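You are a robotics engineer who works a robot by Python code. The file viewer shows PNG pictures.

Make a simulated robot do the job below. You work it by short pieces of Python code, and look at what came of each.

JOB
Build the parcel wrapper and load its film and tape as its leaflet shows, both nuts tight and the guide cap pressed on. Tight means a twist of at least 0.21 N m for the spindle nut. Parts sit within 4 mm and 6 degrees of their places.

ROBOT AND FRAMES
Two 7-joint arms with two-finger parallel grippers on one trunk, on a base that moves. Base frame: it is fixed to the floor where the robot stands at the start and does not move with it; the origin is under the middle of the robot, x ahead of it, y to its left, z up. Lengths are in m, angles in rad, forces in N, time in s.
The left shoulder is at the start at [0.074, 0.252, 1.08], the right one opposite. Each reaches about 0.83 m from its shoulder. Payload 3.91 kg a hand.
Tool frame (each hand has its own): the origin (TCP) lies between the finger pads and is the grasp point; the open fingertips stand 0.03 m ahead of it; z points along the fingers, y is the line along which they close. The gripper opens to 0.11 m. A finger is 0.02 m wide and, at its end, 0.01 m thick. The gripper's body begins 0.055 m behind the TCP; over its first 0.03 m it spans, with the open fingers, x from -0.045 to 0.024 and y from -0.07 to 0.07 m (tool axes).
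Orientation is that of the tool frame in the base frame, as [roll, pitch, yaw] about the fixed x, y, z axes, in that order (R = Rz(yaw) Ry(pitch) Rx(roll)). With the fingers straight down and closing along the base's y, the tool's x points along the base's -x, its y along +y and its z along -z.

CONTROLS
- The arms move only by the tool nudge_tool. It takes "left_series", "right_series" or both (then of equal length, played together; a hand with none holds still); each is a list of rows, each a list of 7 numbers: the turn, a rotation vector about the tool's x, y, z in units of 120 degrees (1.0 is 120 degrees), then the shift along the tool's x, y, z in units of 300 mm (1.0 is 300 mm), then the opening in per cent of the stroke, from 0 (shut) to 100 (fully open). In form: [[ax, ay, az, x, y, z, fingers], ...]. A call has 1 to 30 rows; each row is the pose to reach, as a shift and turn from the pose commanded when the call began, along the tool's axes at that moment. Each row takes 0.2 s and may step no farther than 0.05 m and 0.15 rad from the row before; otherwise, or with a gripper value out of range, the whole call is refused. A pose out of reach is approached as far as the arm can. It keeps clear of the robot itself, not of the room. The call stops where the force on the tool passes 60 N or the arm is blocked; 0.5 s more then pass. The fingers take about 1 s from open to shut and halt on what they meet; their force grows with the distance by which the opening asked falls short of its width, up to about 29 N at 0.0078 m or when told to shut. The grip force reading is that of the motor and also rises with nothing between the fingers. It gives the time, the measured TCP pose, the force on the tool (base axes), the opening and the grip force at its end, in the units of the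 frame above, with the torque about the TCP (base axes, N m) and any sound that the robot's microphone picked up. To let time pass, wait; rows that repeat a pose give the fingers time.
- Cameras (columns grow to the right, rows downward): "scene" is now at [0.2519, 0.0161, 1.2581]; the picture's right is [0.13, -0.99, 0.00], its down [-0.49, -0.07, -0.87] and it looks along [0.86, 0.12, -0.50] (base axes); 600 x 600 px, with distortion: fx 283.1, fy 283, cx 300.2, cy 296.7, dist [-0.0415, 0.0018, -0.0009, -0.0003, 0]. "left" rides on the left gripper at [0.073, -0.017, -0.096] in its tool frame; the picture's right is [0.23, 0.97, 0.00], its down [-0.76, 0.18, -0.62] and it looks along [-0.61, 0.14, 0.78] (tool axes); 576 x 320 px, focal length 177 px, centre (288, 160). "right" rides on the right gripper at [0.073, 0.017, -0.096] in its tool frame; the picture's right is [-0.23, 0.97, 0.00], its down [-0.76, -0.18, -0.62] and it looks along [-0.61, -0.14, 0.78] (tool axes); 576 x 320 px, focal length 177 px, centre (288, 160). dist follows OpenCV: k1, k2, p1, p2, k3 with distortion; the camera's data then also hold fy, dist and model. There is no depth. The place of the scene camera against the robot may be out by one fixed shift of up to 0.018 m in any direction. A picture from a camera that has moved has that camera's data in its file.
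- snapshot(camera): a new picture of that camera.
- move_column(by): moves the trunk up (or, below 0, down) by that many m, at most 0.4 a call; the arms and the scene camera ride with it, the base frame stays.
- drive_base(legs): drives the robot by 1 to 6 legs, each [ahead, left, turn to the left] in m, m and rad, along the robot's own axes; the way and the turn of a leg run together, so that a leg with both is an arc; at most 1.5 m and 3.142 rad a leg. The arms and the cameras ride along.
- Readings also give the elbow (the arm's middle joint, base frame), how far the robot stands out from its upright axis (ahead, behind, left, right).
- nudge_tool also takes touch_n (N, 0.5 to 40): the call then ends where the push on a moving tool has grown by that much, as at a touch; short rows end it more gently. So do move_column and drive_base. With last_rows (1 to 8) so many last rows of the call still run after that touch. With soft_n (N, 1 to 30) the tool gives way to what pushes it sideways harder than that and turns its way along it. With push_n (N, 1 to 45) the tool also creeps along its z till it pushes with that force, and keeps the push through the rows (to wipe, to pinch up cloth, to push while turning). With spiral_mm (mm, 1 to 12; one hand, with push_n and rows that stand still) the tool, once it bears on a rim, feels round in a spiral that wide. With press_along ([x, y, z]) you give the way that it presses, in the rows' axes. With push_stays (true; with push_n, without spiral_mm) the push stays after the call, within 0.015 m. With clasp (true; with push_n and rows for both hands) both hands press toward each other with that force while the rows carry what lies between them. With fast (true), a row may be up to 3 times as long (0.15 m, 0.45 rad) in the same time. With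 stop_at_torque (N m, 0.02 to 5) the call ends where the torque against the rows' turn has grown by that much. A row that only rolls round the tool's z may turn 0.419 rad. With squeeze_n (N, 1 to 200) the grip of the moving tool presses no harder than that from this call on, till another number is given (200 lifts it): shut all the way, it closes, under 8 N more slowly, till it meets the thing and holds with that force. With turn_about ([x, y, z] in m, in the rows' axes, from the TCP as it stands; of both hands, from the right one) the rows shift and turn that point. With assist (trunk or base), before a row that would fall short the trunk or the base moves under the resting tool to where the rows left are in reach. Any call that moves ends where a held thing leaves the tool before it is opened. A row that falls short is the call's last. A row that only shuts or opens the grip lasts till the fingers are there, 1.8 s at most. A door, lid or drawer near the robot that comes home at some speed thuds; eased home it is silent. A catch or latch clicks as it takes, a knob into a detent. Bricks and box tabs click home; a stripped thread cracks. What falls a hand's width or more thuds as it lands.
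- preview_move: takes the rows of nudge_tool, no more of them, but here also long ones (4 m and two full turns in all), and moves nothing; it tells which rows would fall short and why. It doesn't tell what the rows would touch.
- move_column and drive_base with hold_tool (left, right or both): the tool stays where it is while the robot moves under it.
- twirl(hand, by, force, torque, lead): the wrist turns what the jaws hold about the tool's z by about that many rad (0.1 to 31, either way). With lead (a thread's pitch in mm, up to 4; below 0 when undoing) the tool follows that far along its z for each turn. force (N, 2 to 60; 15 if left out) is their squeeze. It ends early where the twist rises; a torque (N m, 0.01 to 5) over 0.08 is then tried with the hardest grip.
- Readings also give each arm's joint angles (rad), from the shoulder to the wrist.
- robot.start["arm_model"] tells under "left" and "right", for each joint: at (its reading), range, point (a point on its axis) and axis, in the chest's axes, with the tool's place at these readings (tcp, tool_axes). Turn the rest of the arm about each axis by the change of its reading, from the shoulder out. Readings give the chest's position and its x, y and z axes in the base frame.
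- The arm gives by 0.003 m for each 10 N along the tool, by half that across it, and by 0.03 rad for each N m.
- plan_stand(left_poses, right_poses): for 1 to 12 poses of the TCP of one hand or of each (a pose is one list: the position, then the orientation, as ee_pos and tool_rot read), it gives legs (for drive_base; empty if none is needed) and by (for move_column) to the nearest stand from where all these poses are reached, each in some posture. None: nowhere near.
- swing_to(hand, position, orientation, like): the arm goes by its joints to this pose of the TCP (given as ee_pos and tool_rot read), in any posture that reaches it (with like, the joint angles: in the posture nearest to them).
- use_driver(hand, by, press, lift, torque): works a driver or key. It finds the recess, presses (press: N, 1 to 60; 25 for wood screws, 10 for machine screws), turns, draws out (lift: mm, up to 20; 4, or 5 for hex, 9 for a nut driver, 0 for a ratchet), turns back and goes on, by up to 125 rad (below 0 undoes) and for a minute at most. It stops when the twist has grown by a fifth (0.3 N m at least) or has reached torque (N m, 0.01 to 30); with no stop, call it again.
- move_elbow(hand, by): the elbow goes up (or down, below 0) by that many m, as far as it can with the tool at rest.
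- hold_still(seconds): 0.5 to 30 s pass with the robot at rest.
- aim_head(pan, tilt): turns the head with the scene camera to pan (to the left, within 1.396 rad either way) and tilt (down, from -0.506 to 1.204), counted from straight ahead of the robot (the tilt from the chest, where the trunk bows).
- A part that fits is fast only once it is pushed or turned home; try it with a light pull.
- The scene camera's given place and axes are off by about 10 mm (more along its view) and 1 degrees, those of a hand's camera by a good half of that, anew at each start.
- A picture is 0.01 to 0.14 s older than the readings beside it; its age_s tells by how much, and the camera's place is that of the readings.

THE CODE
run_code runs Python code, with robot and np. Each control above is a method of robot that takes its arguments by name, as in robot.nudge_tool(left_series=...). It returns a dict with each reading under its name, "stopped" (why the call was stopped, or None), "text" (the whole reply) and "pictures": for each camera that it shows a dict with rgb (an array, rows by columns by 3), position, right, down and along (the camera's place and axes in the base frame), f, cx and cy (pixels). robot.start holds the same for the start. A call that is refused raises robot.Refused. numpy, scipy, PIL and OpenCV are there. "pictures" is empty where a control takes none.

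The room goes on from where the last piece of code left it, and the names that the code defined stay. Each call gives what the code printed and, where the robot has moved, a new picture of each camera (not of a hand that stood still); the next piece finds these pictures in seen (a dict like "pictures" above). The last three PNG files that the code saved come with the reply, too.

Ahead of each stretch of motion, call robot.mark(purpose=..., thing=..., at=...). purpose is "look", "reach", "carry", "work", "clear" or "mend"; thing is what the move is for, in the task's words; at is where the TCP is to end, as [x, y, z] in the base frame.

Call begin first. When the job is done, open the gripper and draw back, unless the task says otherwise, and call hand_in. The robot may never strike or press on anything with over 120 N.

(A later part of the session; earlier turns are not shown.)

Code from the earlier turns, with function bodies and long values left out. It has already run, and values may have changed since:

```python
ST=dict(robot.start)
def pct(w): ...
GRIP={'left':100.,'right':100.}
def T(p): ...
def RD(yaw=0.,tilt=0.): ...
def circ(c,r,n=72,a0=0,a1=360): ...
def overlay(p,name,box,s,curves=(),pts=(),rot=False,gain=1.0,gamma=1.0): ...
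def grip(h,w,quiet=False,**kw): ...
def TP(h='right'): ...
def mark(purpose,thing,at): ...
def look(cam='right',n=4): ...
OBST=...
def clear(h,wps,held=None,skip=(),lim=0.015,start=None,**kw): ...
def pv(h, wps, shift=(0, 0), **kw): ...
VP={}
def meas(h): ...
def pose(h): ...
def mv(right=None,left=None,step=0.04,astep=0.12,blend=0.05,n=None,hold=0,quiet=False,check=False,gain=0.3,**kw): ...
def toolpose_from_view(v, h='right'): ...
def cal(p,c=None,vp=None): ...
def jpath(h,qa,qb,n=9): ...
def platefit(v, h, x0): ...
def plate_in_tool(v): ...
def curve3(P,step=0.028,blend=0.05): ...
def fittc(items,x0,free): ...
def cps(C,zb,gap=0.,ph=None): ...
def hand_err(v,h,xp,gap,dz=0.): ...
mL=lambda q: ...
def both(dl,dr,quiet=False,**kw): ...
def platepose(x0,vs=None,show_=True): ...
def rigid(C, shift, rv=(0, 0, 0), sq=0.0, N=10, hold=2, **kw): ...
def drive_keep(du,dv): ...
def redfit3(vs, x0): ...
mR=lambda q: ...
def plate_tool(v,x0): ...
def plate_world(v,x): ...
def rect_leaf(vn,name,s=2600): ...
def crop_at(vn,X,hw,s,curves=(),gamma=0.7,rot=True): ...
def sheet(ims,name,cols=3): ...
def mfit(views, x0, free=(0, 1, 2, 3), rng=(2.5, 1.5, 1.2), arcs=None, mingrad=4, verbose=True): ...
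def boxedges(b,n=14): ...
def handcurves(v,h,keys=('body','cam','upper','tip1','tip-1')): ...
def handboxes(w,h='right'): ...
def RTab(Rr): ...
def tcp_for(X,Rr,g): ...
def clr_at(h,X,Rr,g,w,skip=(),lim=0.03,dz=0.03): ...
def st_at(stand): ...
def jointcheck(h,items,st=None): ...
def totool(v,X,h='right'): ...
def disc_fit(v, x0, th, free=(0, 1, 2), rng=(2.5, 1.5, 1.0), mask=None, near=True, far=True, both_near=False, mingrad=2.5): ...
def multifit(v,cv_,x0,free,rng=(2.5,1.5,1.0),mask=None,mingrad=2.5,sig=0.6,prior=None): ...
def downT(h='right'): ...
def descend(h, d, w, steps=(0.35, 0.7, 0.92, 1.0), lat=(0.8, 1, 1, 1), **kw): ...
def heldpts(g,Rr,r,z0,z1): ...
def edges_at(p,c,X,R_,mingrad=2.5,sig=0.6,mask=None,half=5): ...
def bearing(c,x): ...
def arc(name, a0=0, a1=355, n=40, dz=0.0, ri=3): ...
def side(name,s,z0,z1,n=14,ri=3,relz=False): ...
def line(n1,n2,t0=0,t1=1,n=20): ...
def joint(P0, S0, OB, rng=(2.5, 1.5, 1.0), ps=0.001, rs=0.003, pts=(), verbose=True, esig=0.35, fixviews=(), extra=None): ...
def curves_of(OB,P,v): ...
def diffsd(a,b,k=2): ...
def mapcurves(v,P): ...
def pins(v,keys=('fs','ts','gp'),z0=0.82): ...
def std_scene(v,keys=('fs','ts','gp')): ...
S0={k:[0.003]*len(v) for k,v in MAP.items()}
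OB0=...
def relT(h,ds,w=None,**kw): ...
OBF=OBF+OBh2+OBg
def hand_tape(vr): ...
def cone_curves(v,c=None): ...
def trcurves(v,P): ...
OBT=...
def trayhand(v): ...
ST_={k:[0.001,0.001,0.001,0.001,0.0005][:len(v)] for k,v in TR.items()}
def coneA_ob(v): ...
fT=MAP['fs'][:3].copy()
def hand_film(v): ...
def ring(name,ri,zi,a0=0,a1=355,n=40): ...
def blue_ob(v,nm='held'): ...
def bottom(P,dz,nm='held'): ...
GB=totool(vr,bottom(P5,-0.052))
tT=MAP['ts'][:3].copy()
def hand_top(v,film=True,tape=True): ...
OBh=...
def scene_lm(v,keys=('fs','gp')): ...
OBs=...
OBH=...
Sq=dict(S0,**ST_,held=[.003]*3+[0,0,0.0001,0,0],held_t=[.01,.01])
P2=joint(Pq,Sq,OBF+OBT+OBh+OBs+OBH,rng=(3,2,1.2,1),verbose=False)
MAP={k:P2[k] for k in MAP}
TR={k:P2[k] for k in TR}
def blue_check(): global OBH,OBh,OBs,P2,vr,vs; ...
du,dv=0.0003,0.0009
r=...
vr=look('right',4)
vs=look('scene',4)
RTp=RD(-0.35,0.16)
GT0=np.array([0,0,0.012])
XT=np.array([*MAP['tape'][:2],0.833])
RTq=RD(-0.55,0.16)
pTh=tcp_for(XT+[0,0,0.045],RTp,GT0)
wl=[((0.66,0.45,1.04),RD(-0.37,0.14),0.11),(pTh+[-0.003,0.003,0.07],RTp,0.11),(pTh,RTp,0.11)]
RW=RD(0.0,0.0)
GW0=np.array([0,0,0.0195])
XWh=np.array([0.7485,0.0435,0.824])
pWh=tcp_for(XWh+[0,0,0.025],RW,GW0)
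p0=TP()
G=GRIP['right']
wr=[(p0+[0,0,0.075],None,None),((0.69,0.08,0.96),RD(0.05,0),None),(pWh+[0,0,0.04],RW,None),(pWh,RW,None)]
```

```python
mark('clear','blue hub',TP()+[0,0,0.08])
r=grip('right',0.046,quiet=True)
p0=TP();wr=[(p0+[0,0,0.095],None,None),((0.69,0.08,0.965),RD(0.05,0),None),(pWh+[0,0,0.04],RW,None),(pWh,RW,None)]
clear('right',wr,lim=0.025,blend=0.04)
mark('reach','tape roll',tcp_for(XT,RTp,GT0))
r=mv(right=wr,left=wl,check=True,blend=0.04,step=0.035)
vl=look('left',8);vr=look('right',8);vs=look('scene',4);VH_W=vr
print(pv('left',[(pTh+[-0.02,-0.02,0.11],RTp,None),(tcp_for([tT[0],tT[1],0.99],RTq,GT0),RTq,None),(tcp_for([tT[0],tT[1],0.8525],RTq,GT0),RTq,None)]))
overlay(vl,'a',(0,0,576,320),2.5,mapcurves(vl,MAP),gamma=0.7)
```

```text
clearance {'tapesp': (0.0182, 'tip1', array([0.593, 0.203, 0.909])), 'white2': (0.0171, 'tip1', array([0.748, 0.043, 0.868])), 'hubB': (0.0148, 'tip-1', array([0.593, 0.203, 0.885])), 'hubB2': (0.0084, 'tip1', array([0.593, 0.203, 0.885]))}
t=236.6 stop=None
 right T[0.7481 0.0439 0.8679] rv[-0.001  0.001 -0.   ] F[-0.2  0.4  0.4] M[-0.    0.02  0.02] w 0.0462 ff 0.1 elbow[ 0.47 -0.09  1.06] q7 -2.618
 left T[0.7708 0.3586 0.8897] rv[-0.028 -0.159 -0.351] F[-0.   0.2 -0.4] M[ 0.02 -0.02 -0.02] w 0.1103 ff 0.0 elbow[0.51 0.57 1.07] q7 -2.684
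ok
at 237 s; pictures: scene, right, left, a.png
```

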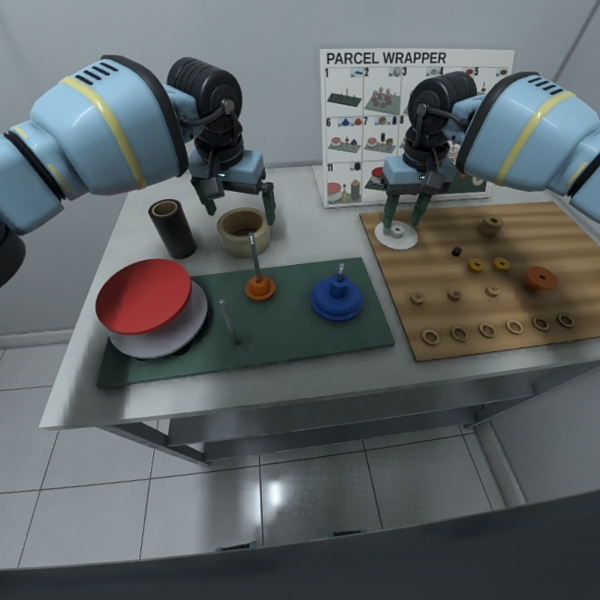

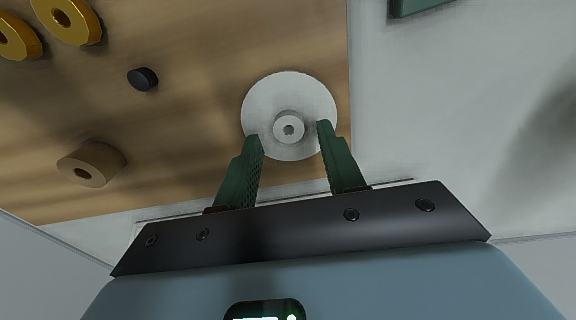

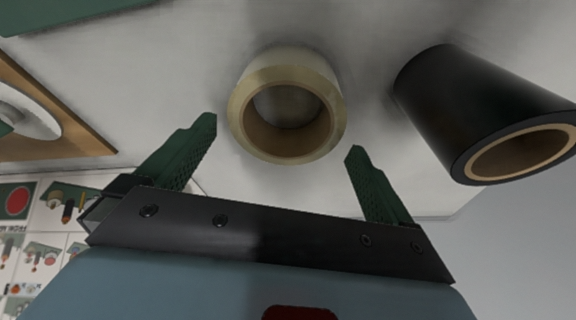

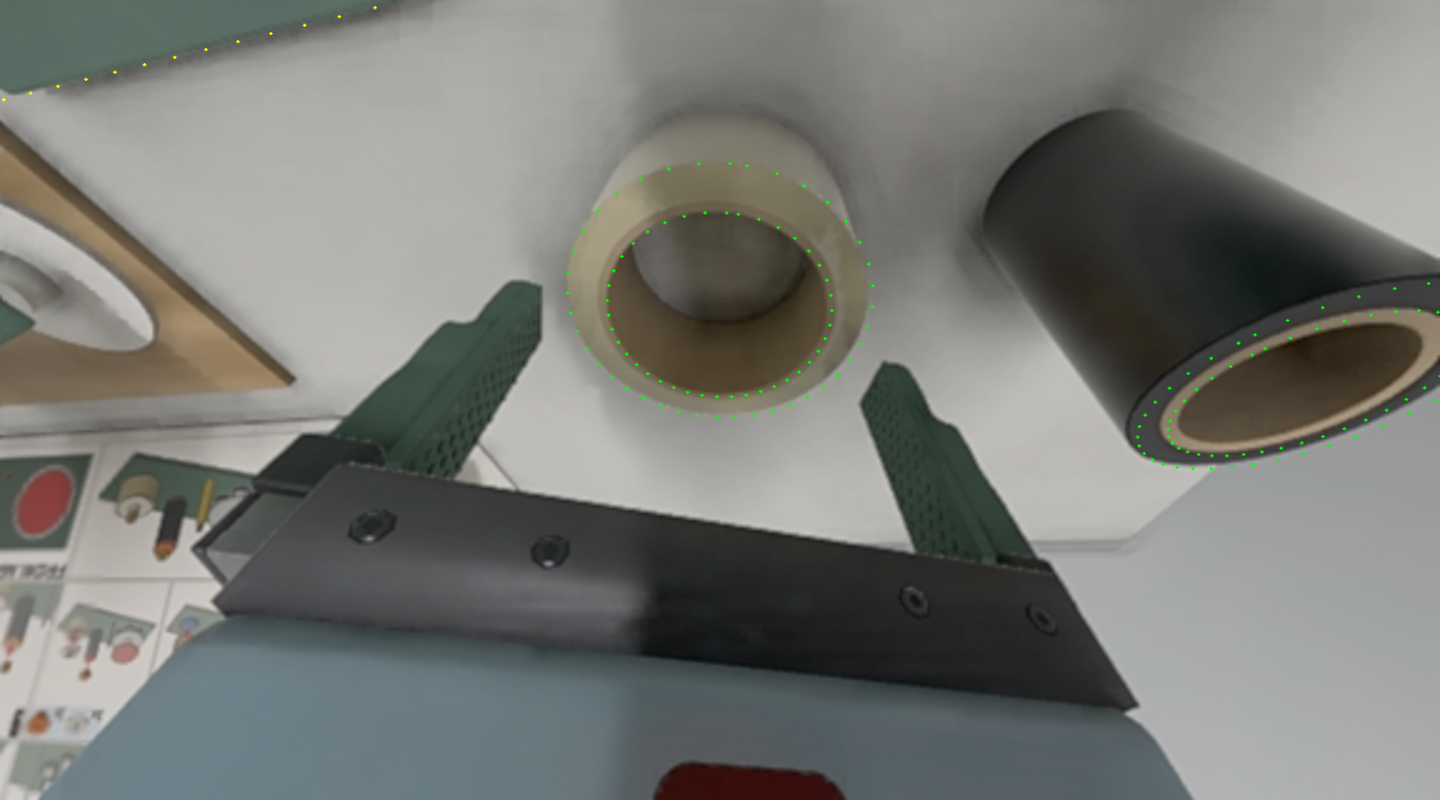

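```python
OBL=[(vl,arc('tape',ri=4)),(vl,arc('tape',60,300)),(vl,arc('film',-20,170,ri=4)),(vl,side('film',1,0.805,0.89)),(vl,side('film',-1,0.805,0.88)),(vl,line('BL','BR',0.78,0.98))]
P2=joint(dict(MAP),S0,OB0+OBL,rng=(3,2,1.2,1),verbose=False,ps=0.0012)
print(P2['tape'],P2['film'],VP[vl['name']]*1000)
Xt=totool(vl,[*P2['tape'][:2],P2['tape'][2]-0.014],'left');d=Xt-GT0;print(Xt,T(pose('left')[1].apply(d)))
overlay(vl,'a',(180,20,576,200),3.6,curves_of(OBL,P2,vl),gamma=0.7)
```

```text
[0.7723 0.358  0.8469 0.0502 0.0377] [0.7644 0.4885 0.8992 0.0286 0.0225] [-0.0726  0.9688 -0.2024 -6.0471  0.0098  2.3949]
[ 0.0065 -0.0009  0.0569] [ 0.0004 -0.0011 -0.0454]
at 237 s; pictures: a.png
```

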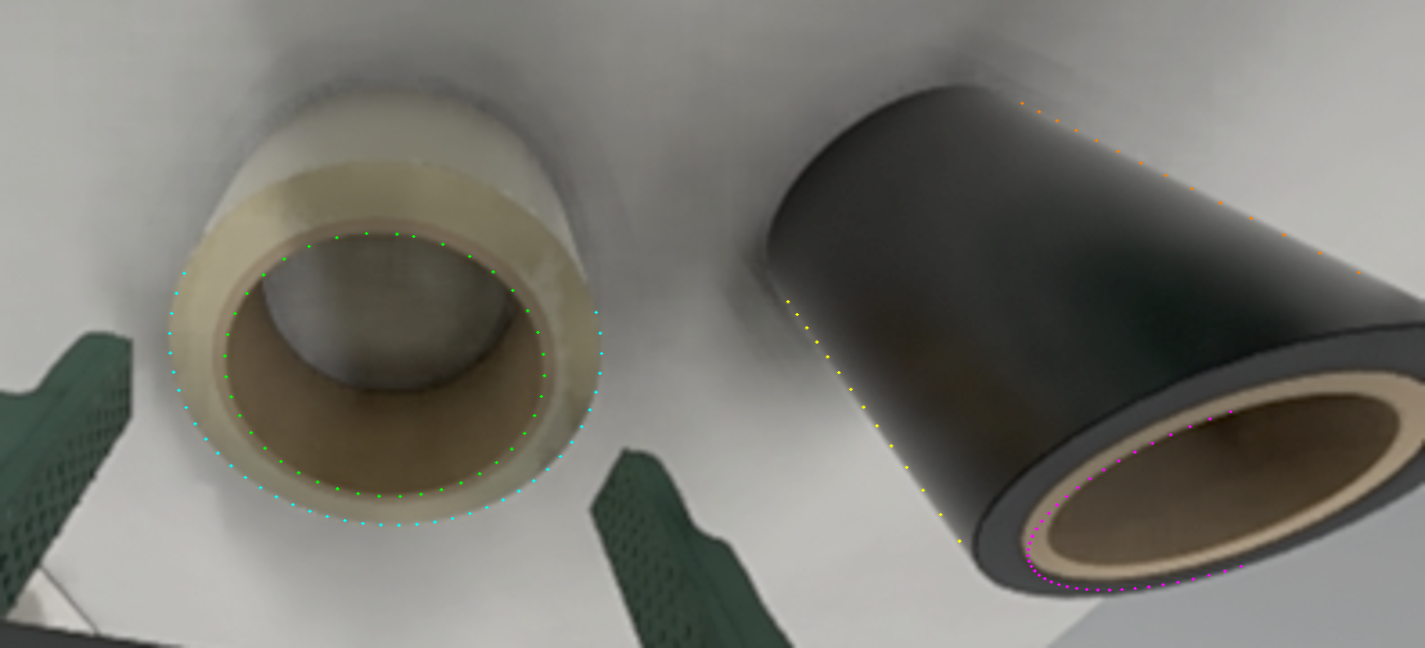

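```python
MAP['tape']=P2['tape']
r=descend('left',d,0.11,steps=(0.2,0.5,0.8,0.95,1.0),lat=(1,1,1,1,1),touch_n=6)
assert not r['stopped']
r=grip('left',0,squeeze_n=26);assert 0.095<ST['left_width']<0.104
vl=look('left',8)
pt,Rt=toolpose_from_view(vl,'left');Xh=pt+Rt.apply(GT0)+[0,0,0.014]
def tape_ob(v): return [(v,arc('held',ri=4)),(v,arc('held',115,245)),(v,arc('held',-65,65))]
Pq=dict(held=list(Xh)+[0.0502,0.0377],held_t=[0,0]);Sq=dict(held=[.003]*3+[0]*2,held_t=[.02,.02])
P5=joint(Pq,Sq,tape_ob(vl),rng=(4,2.5,1.2,1),fixviews=(vl['name'],))
GT=totool(vl,bottom(P5,-0.047),'left');print(totool(vl,P5['held'][:3],'left'),GT)
overlay(vl,'a',(170,40,410,230),5,curves_of(tape_ob(vl),P5,vl),gamma=0.7)
```

```text
t=238.8 stop=None
 left T[0.7714 0.3571 0.8443] rv[-0.028 -0.159 -0.352] F[-0.1 -0.5  0.9] M[ 0.01 -0.01 -0.01] w 0.1103 ff 0.0 elbow[0.51 0.56 1.05] q7 -2.7
t=239.5 stop=None
 left T[0.7714 0.3571 0.8443] rv[-0.028 -0.159 -0.352] F[0.4 0.1 0.7] M[ 0.02 -0.04  0.04] w 0.101 ff 25.7 elbow[0.51 0.56 1.05] q7 -2.698
 * left_mean force: [0.0, 0.34, -0.01]
 * right_mean force: [-0.32, 0.24, 0.22]
held [0.7716 0.3571 0.8464 0.0502 0.0377] [0.16 0.09 0.2 ]
held_t [ 0.0023 -0.0043] [3.02 3.43]
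L130 [ 0. -0. -0. -0. -0. -0.]
fit [(38, 0.21), (40, 0.05), (39, 0.19)]
[ 0.0001 -0.0001 -0.0022] [ 0.0076 -0.0001  0.0442]
at 240 s; pictures: scene, left, a.png
```

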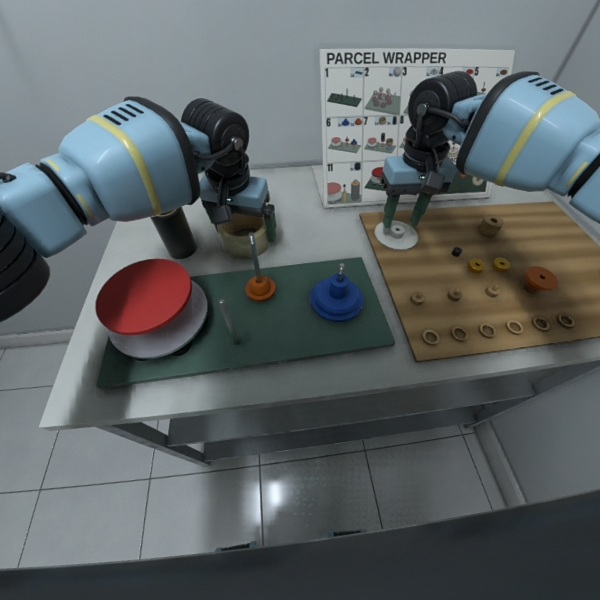

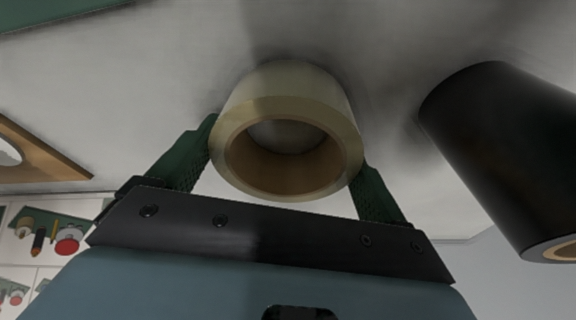

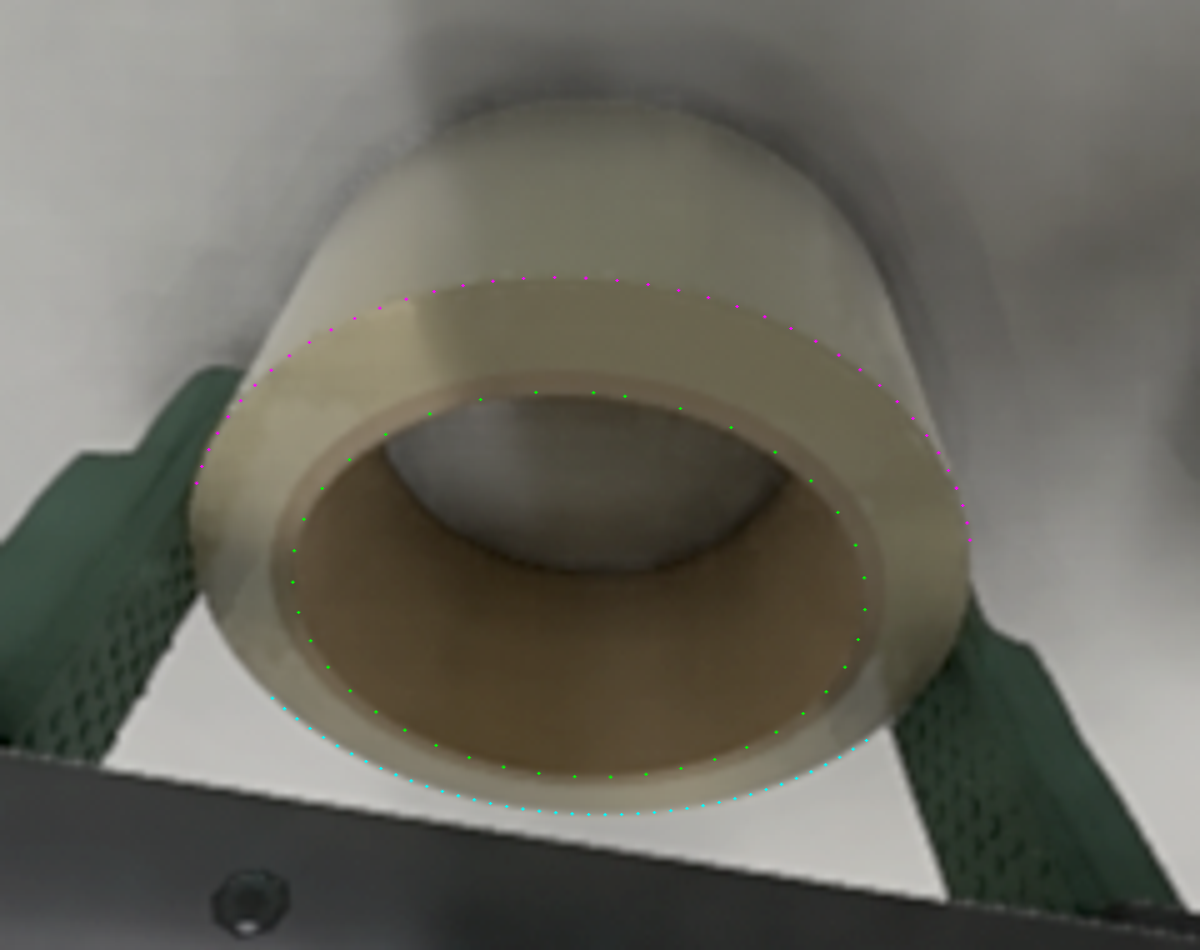

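```python
OBST.pop('taperoll');p0=TP('left')
wl=[(p0+[0,-0.003,0.09],None,None),(tcp_for([0.73,0.29,0.955],RD(-0.42,0.16),GT),RD(-0.42,0.16),None),(tcp_for([tT[0]+0.005,tT[1],0.95],RTq,GT),RTq,None),(tcp_for([tT[0],tT[1],0.85],RTq,GT),RTq,None)]
hp=GT+RTab(RTp).inv().apply(np.vstack([circ([0,0,z],rr,48) for z in(0,0.015,0.03,0.047) for rr in(0.038,0.0505)]))
clear('left',wl,held=hp,lim=0.03,blend=0.04)
mv(left=wl,check='only',step=0.033,blend=0.04)
```

```text
clearance {'filmroll': (0.0277, 'body', array([0.771, 0.357, 0.851])), 'hubB': (0.01, 'held', array([0.593, 0.203, 0.895])), 'hubB2': (0.0232, 'held', array([0.593, 0.203, 0.911])), 'table': (0.0035, 'held', array([0.771, 0.357, 0.851]))}
14 every row is in reach
at 240 s; pictures: scene
```

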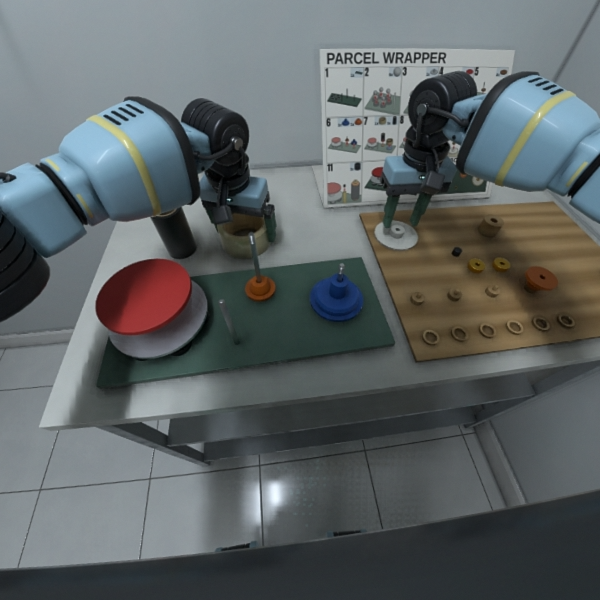

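```python
mark('carry','tape roll',tcp_for([tT[0],tT[1],0.82],RTq,GT))
r=mv(left=wl,step=0.033,blend=0.04)
vl=look('left',8);vs=look('scene',6)
pt,Rt=toolpose_from_view(vl,'left');Xh=pt+Rt.apply(GT)+[0,0,0.047]
Pq=dict(MAP,held=np.array(list(Xh)+[0.0502,0.0377]),held_t=np.zeros(2),hub=np.array([tT[0],tT[1],0.8687,0.0138,0.0048,0.0448,-0.049,-0.052]))
overlay(vl,'a',(0,0,576,320),2.5,mapcurves(vl,MAP)[1:]+curves_of(tape_ob(vl),Pq,vl)+[arc('hub')(Pq,cal(vl))],gamma=0.6)
overlay(vs,'b',(280,220,410,350),7,[arc('held',dz=-0.047)(Pq,cal(vs)),ring('hub',5,7)(Pq,cal(vs))],gamma=0.7)
```

```text
t=242.7 stop=None
 left T[0.5924 0.2032 0.8954] rv[-0.045 -0.156 -0.549] F[ 0.5 -1.  -1.1] M[ 0.02 -0.01  0.01] w 0.1012 ff 25.9 elbow[0.5  0.52 1.07] q7 -2.222
at 243 s; pictures: scene, left, a.png, b.png
```

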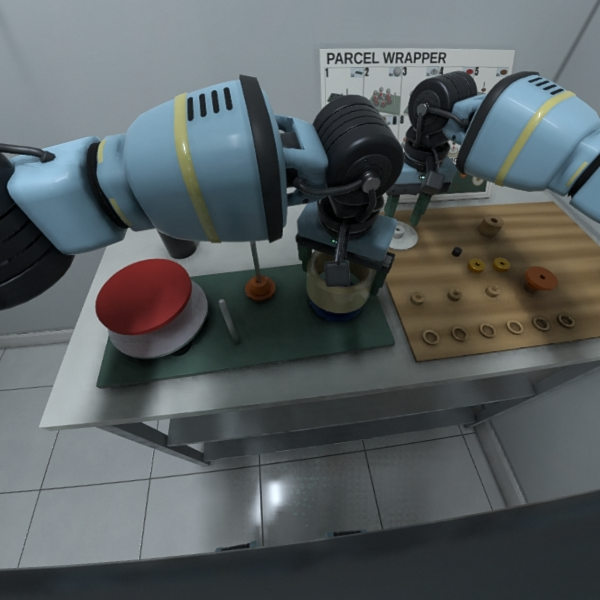

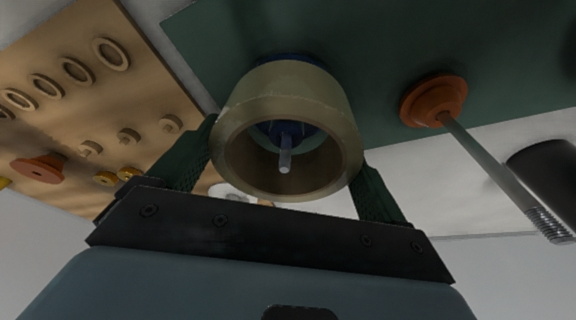

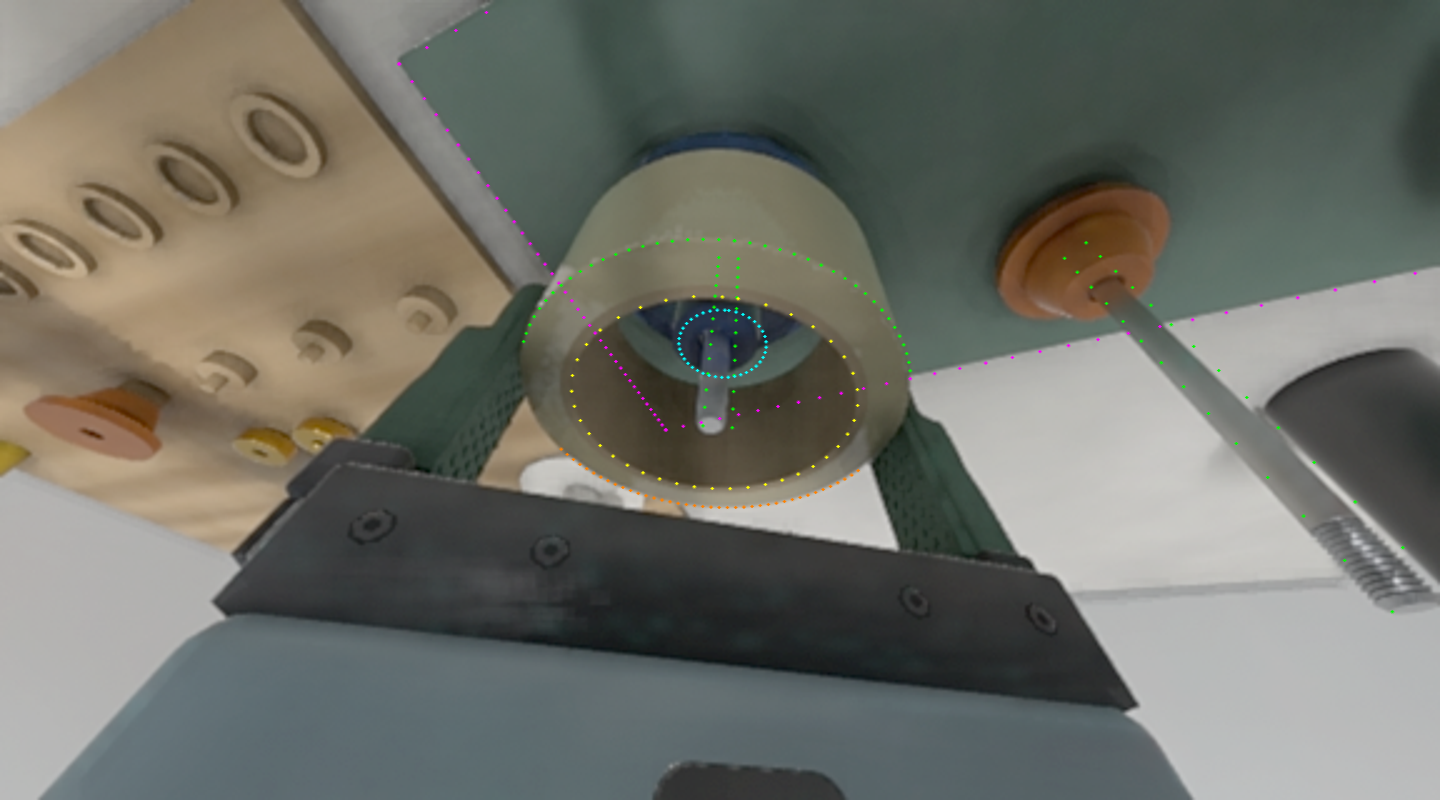

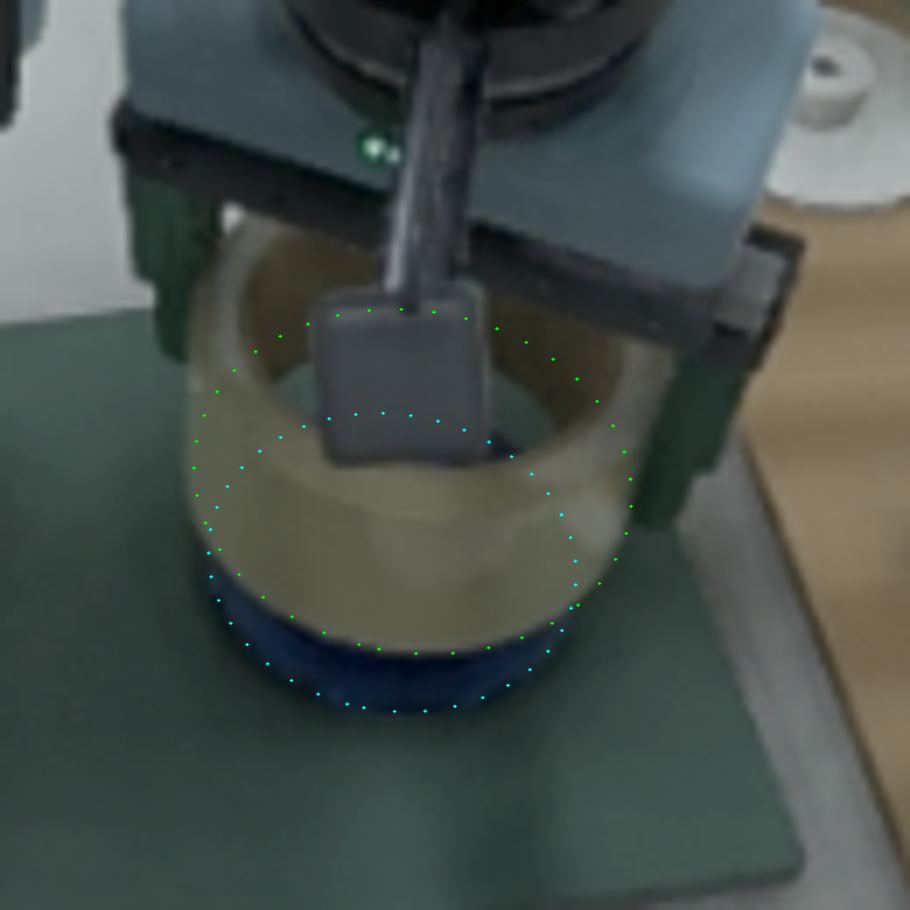

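```python
VP[vl['name']]=np.array([0.0007,0.0014,0,0,0,0.])
OBL=[(vl,side('ts',s,0.873,0.898,12)) for s in(-1,1)]+[(vl,side('fs',s,0.85,0.915,20)) for s in(-1,1)]+[(vl,line('BL','BR',0.35,0.66)),(vl,line('BR','FR',0.55,0.97)),(vl,arc('cB',80,280))]
OBs=scene_lm(vs,('gp',))+[(vs,side('fs',s,0.845,0.91)) for s in(-1,1)]+[(vs,arc('cB',80,280))]
OBH=tape_ob(vl)+[(vl,arc('held',-45,45,dz=-0.047)),(vs,arc('held',-50,50,dz=-0.047))]
Pq=dict(MAP,**TR,held=np.array(list(Xh+[0.0007,0.0014,0])+[0.0502,0.0377]),held_t=np.zeros(2));Sq=dict(S0,**ST_,held=[.003]*3+[0,0],held_t=[.02,.02]);Sq['bl']=[.001]*3+[0]*5
P2=joint(Pq,Sq,OBF+OBT+OBL+OBs+OBH,rng=(3,2,1.2,1),verbose=False,ps=0.0012);Xb=bottom(P2,-0.047)
print(VP[vl['name']]*1000,'spindle-held',(P2['ts'][:3]-Xb).round(4),diffsd('ts','held'),totool(vl,Xb,'left'),GT,P2['held_t'],Xb)
overlay(vl,'a',(0,0,576,320),2.5,curves_of(OBL+OBH,P2,vl),gamma=0.6)
```

```text
[ 0.2629  1.423   1.407  -1.3888  0.6392  2.108 ] spindle-held [ 0.0008 -0.0007  0.0491] [0.26 0.15] [ 0.0076 -0.0001  0.0441] [ 0.0076 -0.0001  0.0442] [-0.0034  0.0016] [0.5915 0.2041 0.8524]
at 243 s; pictures: a.png
```

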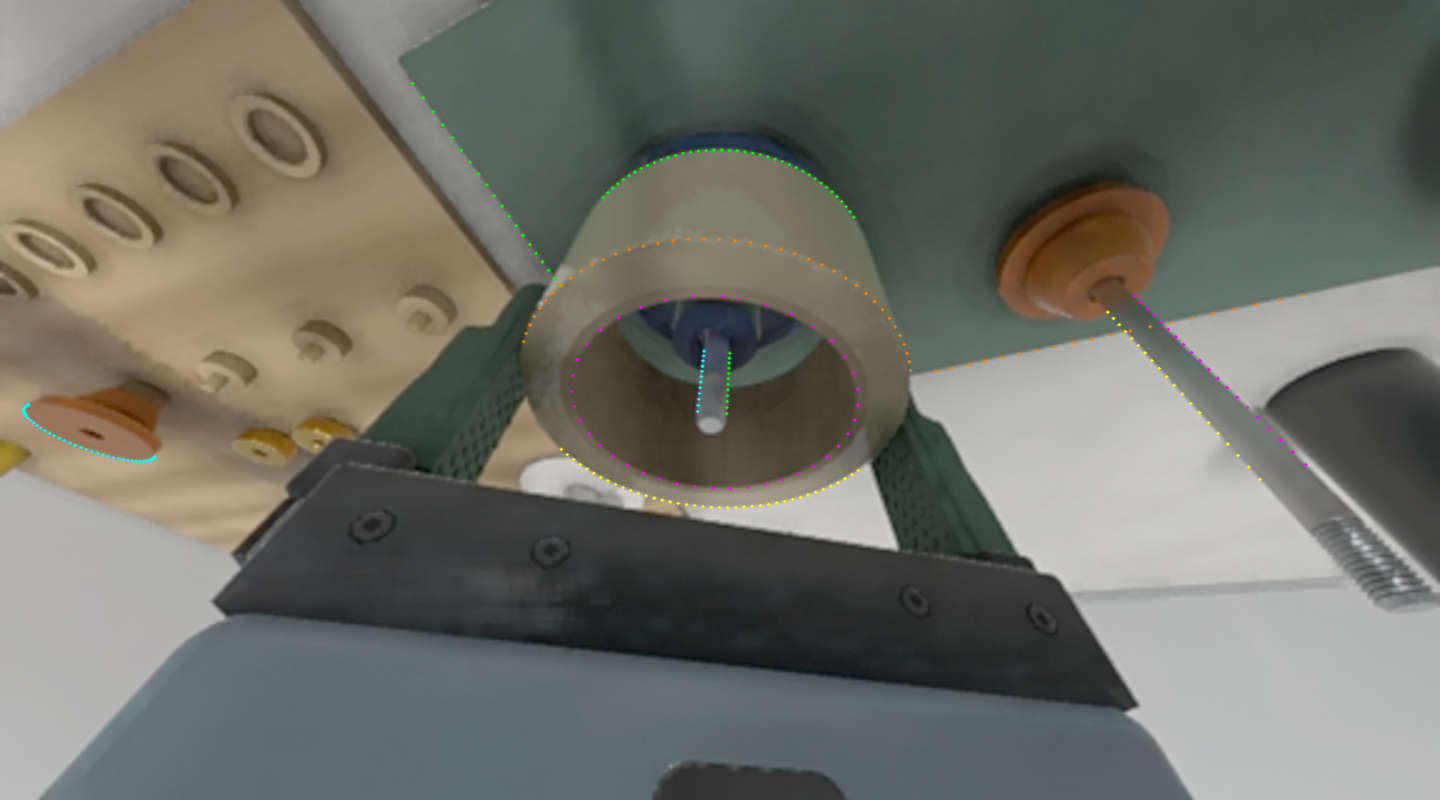

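```python
du,dv=0.0008,-0.0007
r=relT('left',[(du,dv,-z) for z in(0.006,0.012,0.018,0.023,0.027,0.030,0.032,0.034,0.036,0.038)],touch_n=8)
vl=look('left',6);vs=look('scene',4)
pt,Rt=toolpose_from_view(vl,'left');print('bottom',pt+Rt.apply(GT))
overlay(vl,'a',(150,20,430,230),5,[circ([tT[0],tT[1],0.8687],0.0138)],gamma=0.5)
overlay(vs,'b',(280,220,410,350),7,[circ([tT[0],tT[1],0.8195],0.0505)],gamma=0.6)
```

```text
t=245.0 stop=stopped in row 9 (left hand): the force on the tool changed by as much as was asked; the commanded pose now lies on the row's line, as far along as the tool got
 left T[0.5943 0.201  0.8673] rv[-0.046 -0.158 -0.549] F[-0.5 -0.3  0.5] M[ 0.02 -0.03  0.03] w 0.1012 ff 25.4 elbow[0.51 0.52 1.06] q7 -2.227
bottom [0.5936 0.2013 0.8228]
at 245 s; pictures: scene, left, a.png, b.png
```

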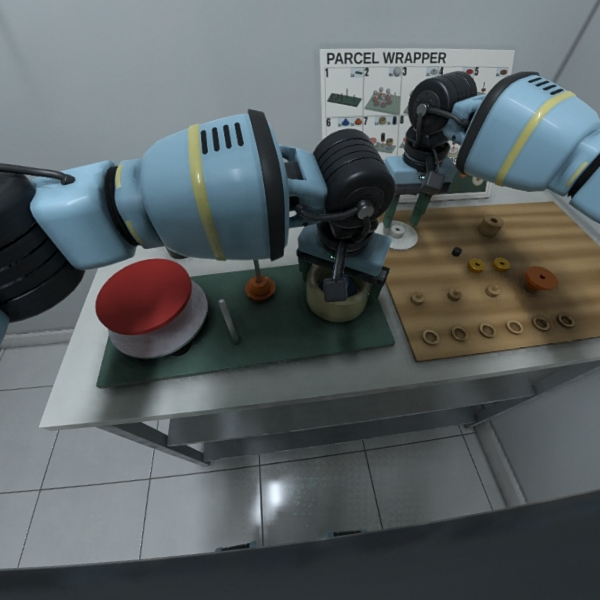

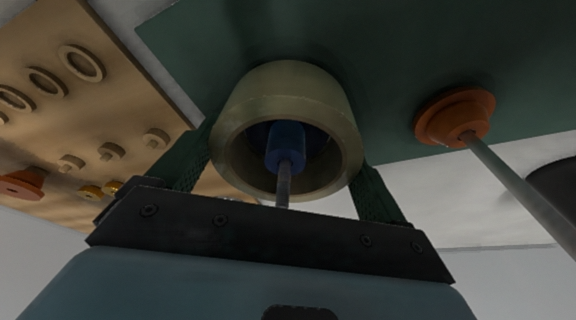

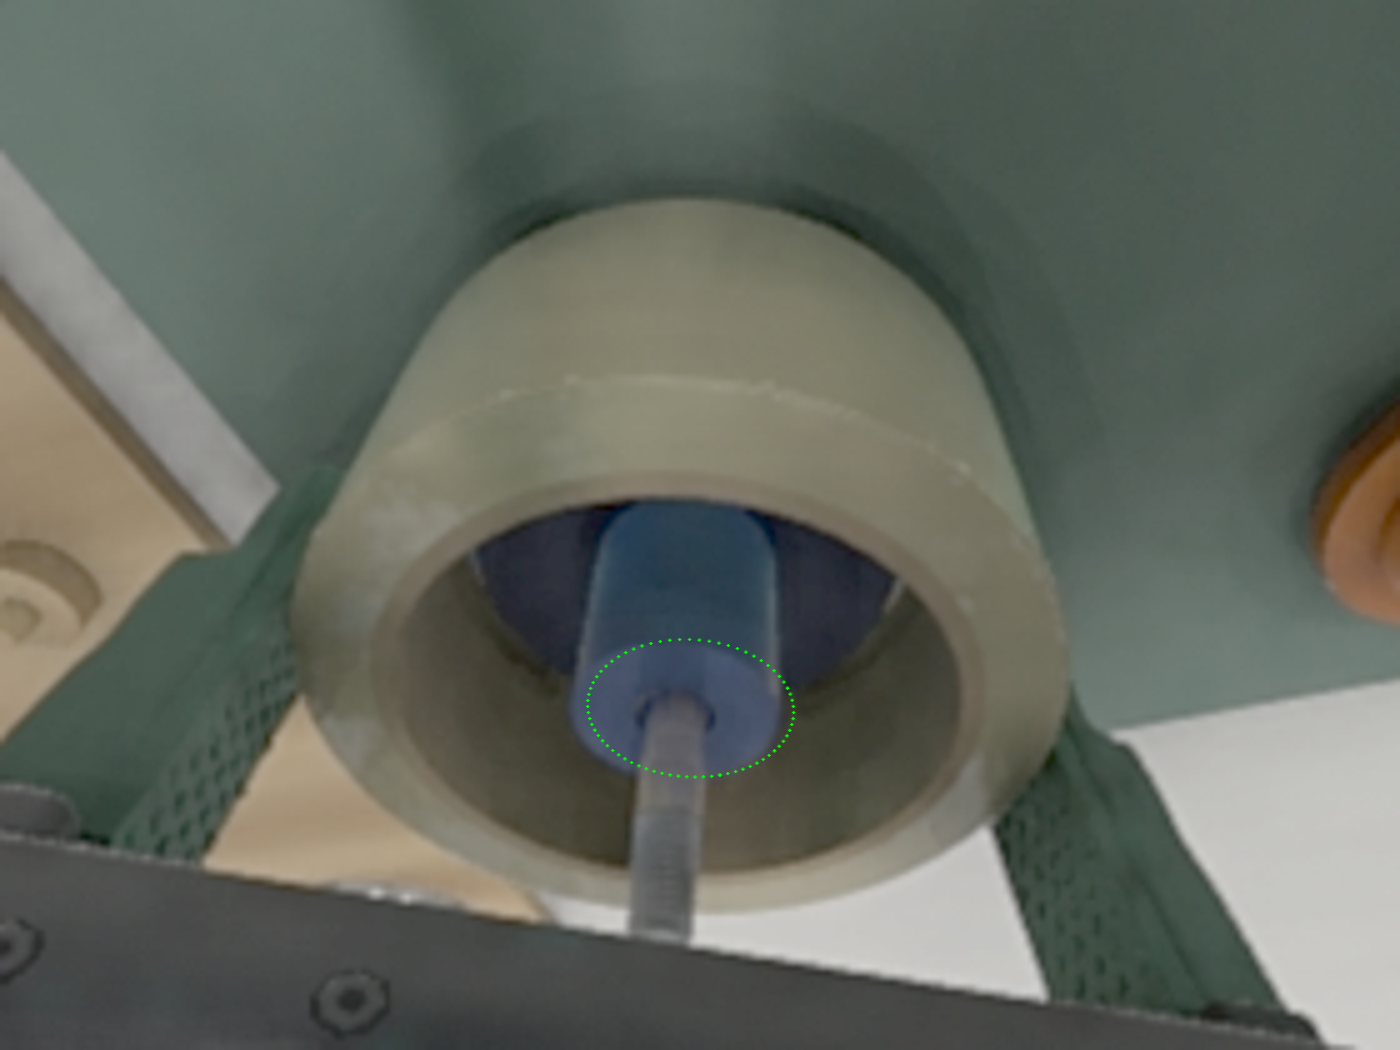

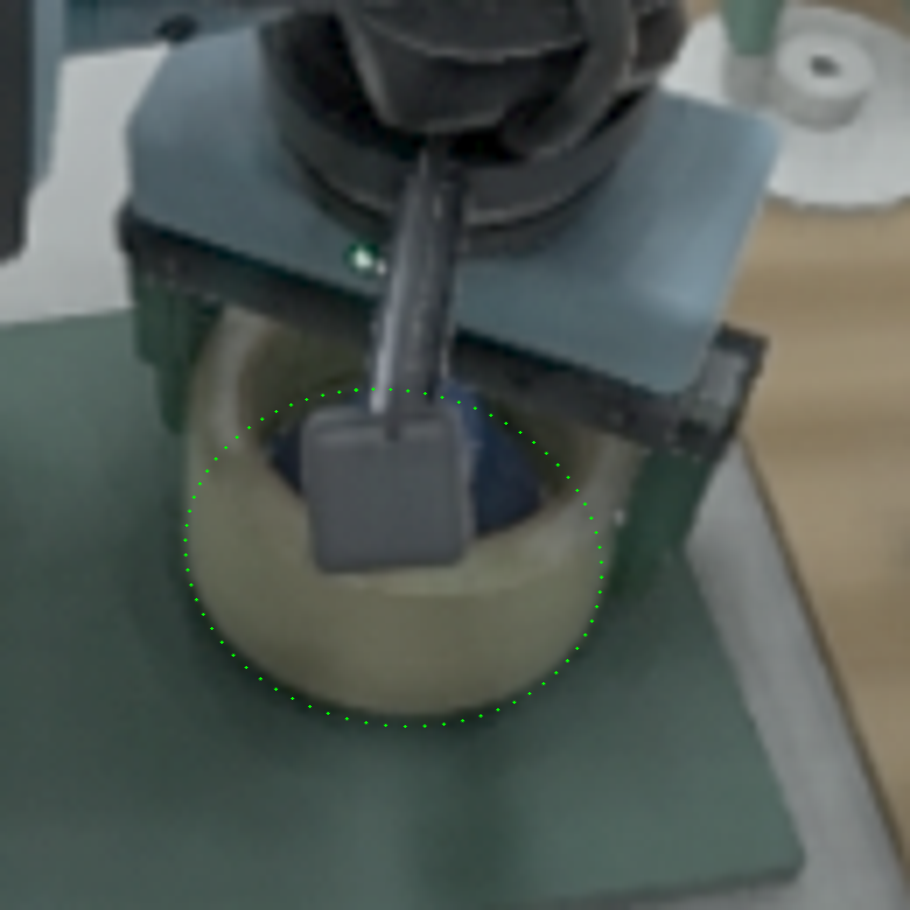

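```python
mark('clear','tape roll',TP('left')+[0,0,0.1])
r=grip('left',0.11,quiet=True)
vl=look('left',10)
pt,Rt=toolpose_from_view(vl,'left');Xh=pt+Rt.apply(GT)+[0,0,0.047]
OBH=tape_ob(vl)+[(vl,arc('hub',-140,140)),(vl,side('hub',1,0.848,0.866)),(vl,side('hub',-1,0.848,0.866))]
Pq=dict(held=np.array(list(Xh)+[0.0502,0.0377]),held_t=np.zeros(2),hub=np.array([Xh[0],Xh[1],Xh[2],0.0139]));Sq=dict(held=[.003]*3+[0,0],held_t=[.03,.03],hub=[.001,.001,.003,0])
P5=joint(Pq,Sq,OBH,rng=(3,2,1.2,1),fixviews=(vl['name'],))
overlay(vl,'a',(150,20,430,230),5,curves_of(OBH,P5,vl),gamma=0.5)
```

```text
held [0.5935 0.2009 0.8695 0.0502 0.0377] [0.14 0.1  0.18]
held_t [ 0.0029 -0.0096] [3.32 3.43]
hub [0.5912 0.2017 0.8696 0.0139] [0.27 0.12 0.29]
L135 [ 0. -0.  0. -0. -0.  0.]
fit [(28, 0.14), (39, 0.1), (30, 0.24), (38, 0.1), (14, 0.1), (14, 0.1)]
at 246 s; pictures: scene, left, a.png
```

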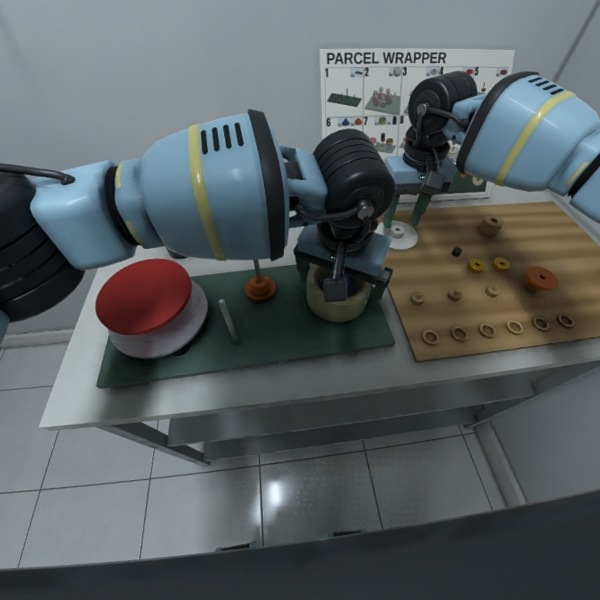

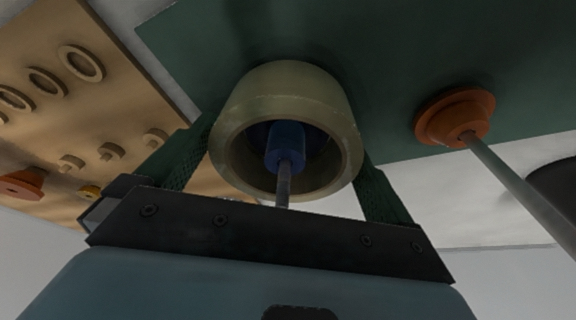

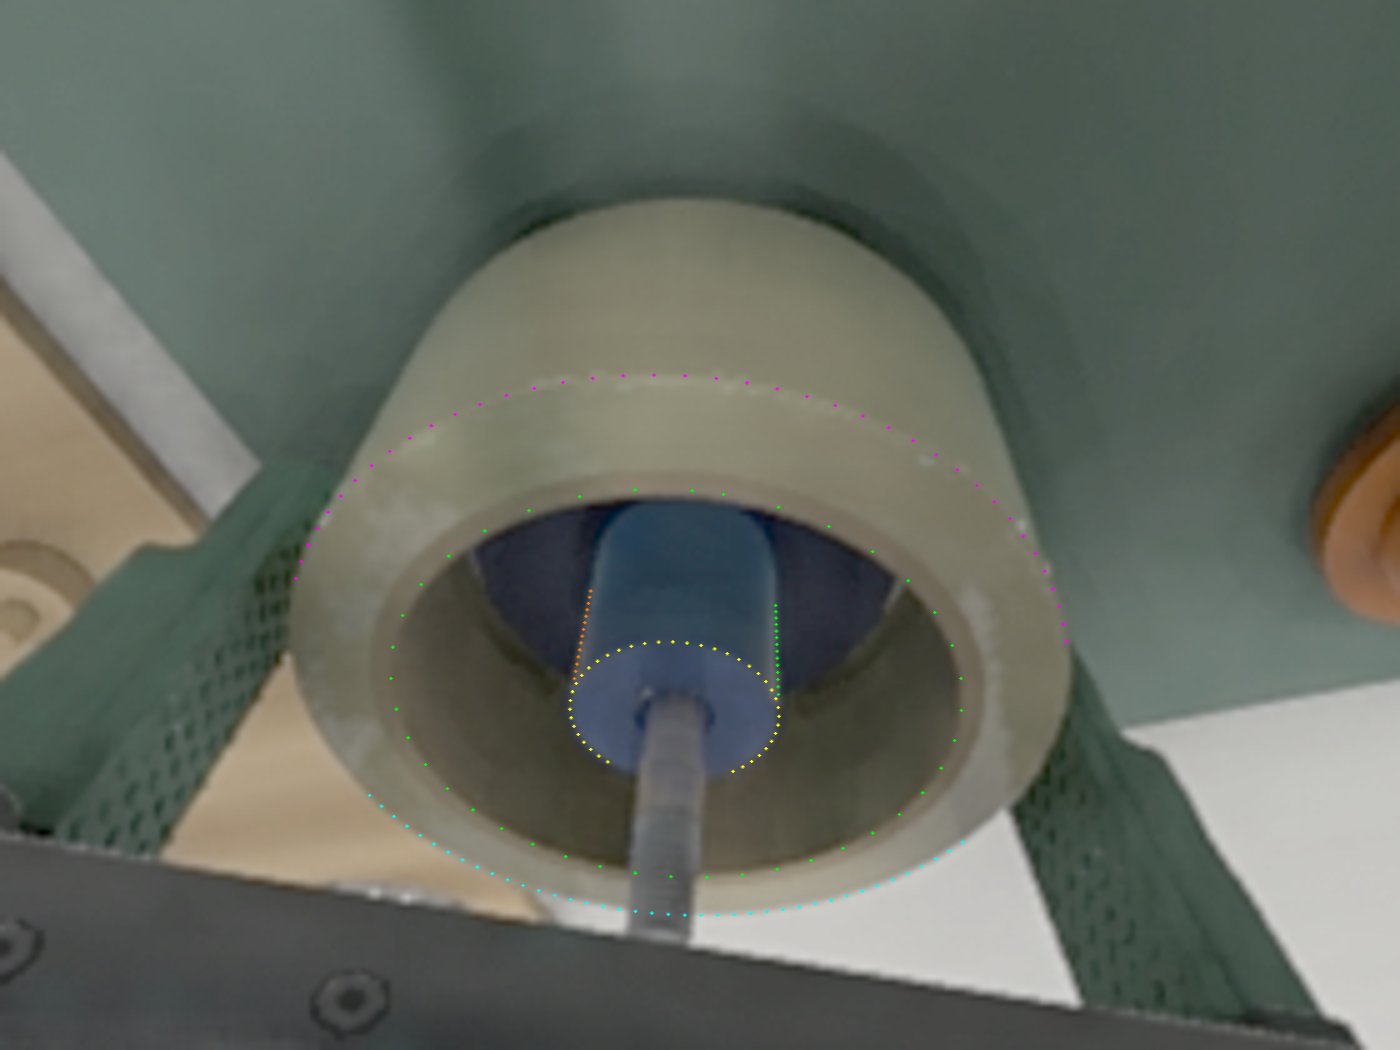

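```python
OBST['tapeR']=(tT[0],tT[1],0.0512,0.81,0.869)
RF=RD(-0.45,0);GF0=np.array([0,0,-0.007]);XF=MAP['film'][:3].copy();pFh=tcp_for(XF+[0,0,0.05],RF,GF0)
p0=TP('left')
wl=[(p0+[0,0,0.125],None,None),((0.68,0.35,1.015),RD(-0.5,0.08),0.085),(pFh+[-0.003,-0.005,0.05],RF,0.076),(pFh,RF,None)]
clear('left',wl,lim=0.03,blend=0.04)
mark('reach','film roll',tcp_for(XF,RF,GF0))
r=mv(left=wl,check=True,step=0.035,blend=0.04)
vl=look('left',8);vs=look('scene',6)
def film_ob(v,nm='held'): return [(v,arc(nm,ri=4)),(v,arc(nm,100,260)),(v,arc(nm,ri=5))]
Pq=dict(held=np.array(list(XF)+[0.0286,0.0225,0.019]));Sq=dict(held=[.003]*3+[0.0002,0,0.001])
P5=joint(Pq,Sq,film_ob(vl)[1:2],rng=(4,2.5,1.2),fixviews=(vl['name'],),verbose=False)
P5['held'][3]=0.0286
P5=joint(P5,Sq,film_ob(vl),rng=(2,1.2,1),fixviews=(vl['name'],))
Xt=totool(vl,P5['held'][:3],'left');d=Xt-GF0;print(Xt,T(pose('left')[1].apply(d)))
overlay(vl,'a',(190,30,390,200),6,curves_of(film_ob(vl),P5,vl),gamma=0.6)
overlay(vs,'b',(280,220,410,350),7,[circ([tT[0],tT[1],0.8205],0.0505),circ([tT[0],tT[1],0.8685],0.038)],gamma=0.6)
```

```text
clearance {'tapesp': (0.0266, 'body', array([0.594, 0.201, 0.874])), 'filmroll': (0.0151, 'tip-1', array([0.764, 0.489, 0.942])), 'hubB': (0.0094, 'tip1', array([0.594, 0.201, 0.874])), 'tapeR': (0.0027, 'tip1', array([0.594, 0.201, 0.898]))}
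t=249.0 stop=None
 left T[0.7636 0.4908 0.9416] rv[-0.001  0.    -0.447] F[-0.4  0.5  0.8] M[-0.02 -0.01  0.01] w 0.076 ff 0.0 elbow[0.5  0.64 1.1 ] q7 -2.962
held [0.7665 0.4887 0.8975 0.0287 0.0225 0.0189] [0.3  0.12 0.53 0.14 0.12]
L136 [-0.  0.  0. -0.  0. -0.]
fit [(40, 0.1), (40, 0.09), (40, 0.09)]
[-0.0031 -0.0033  0.0446] [ 0.0014 -0.0044 -0.0516]
at 249 s; pictures: scene, left, a.png, b.png
```

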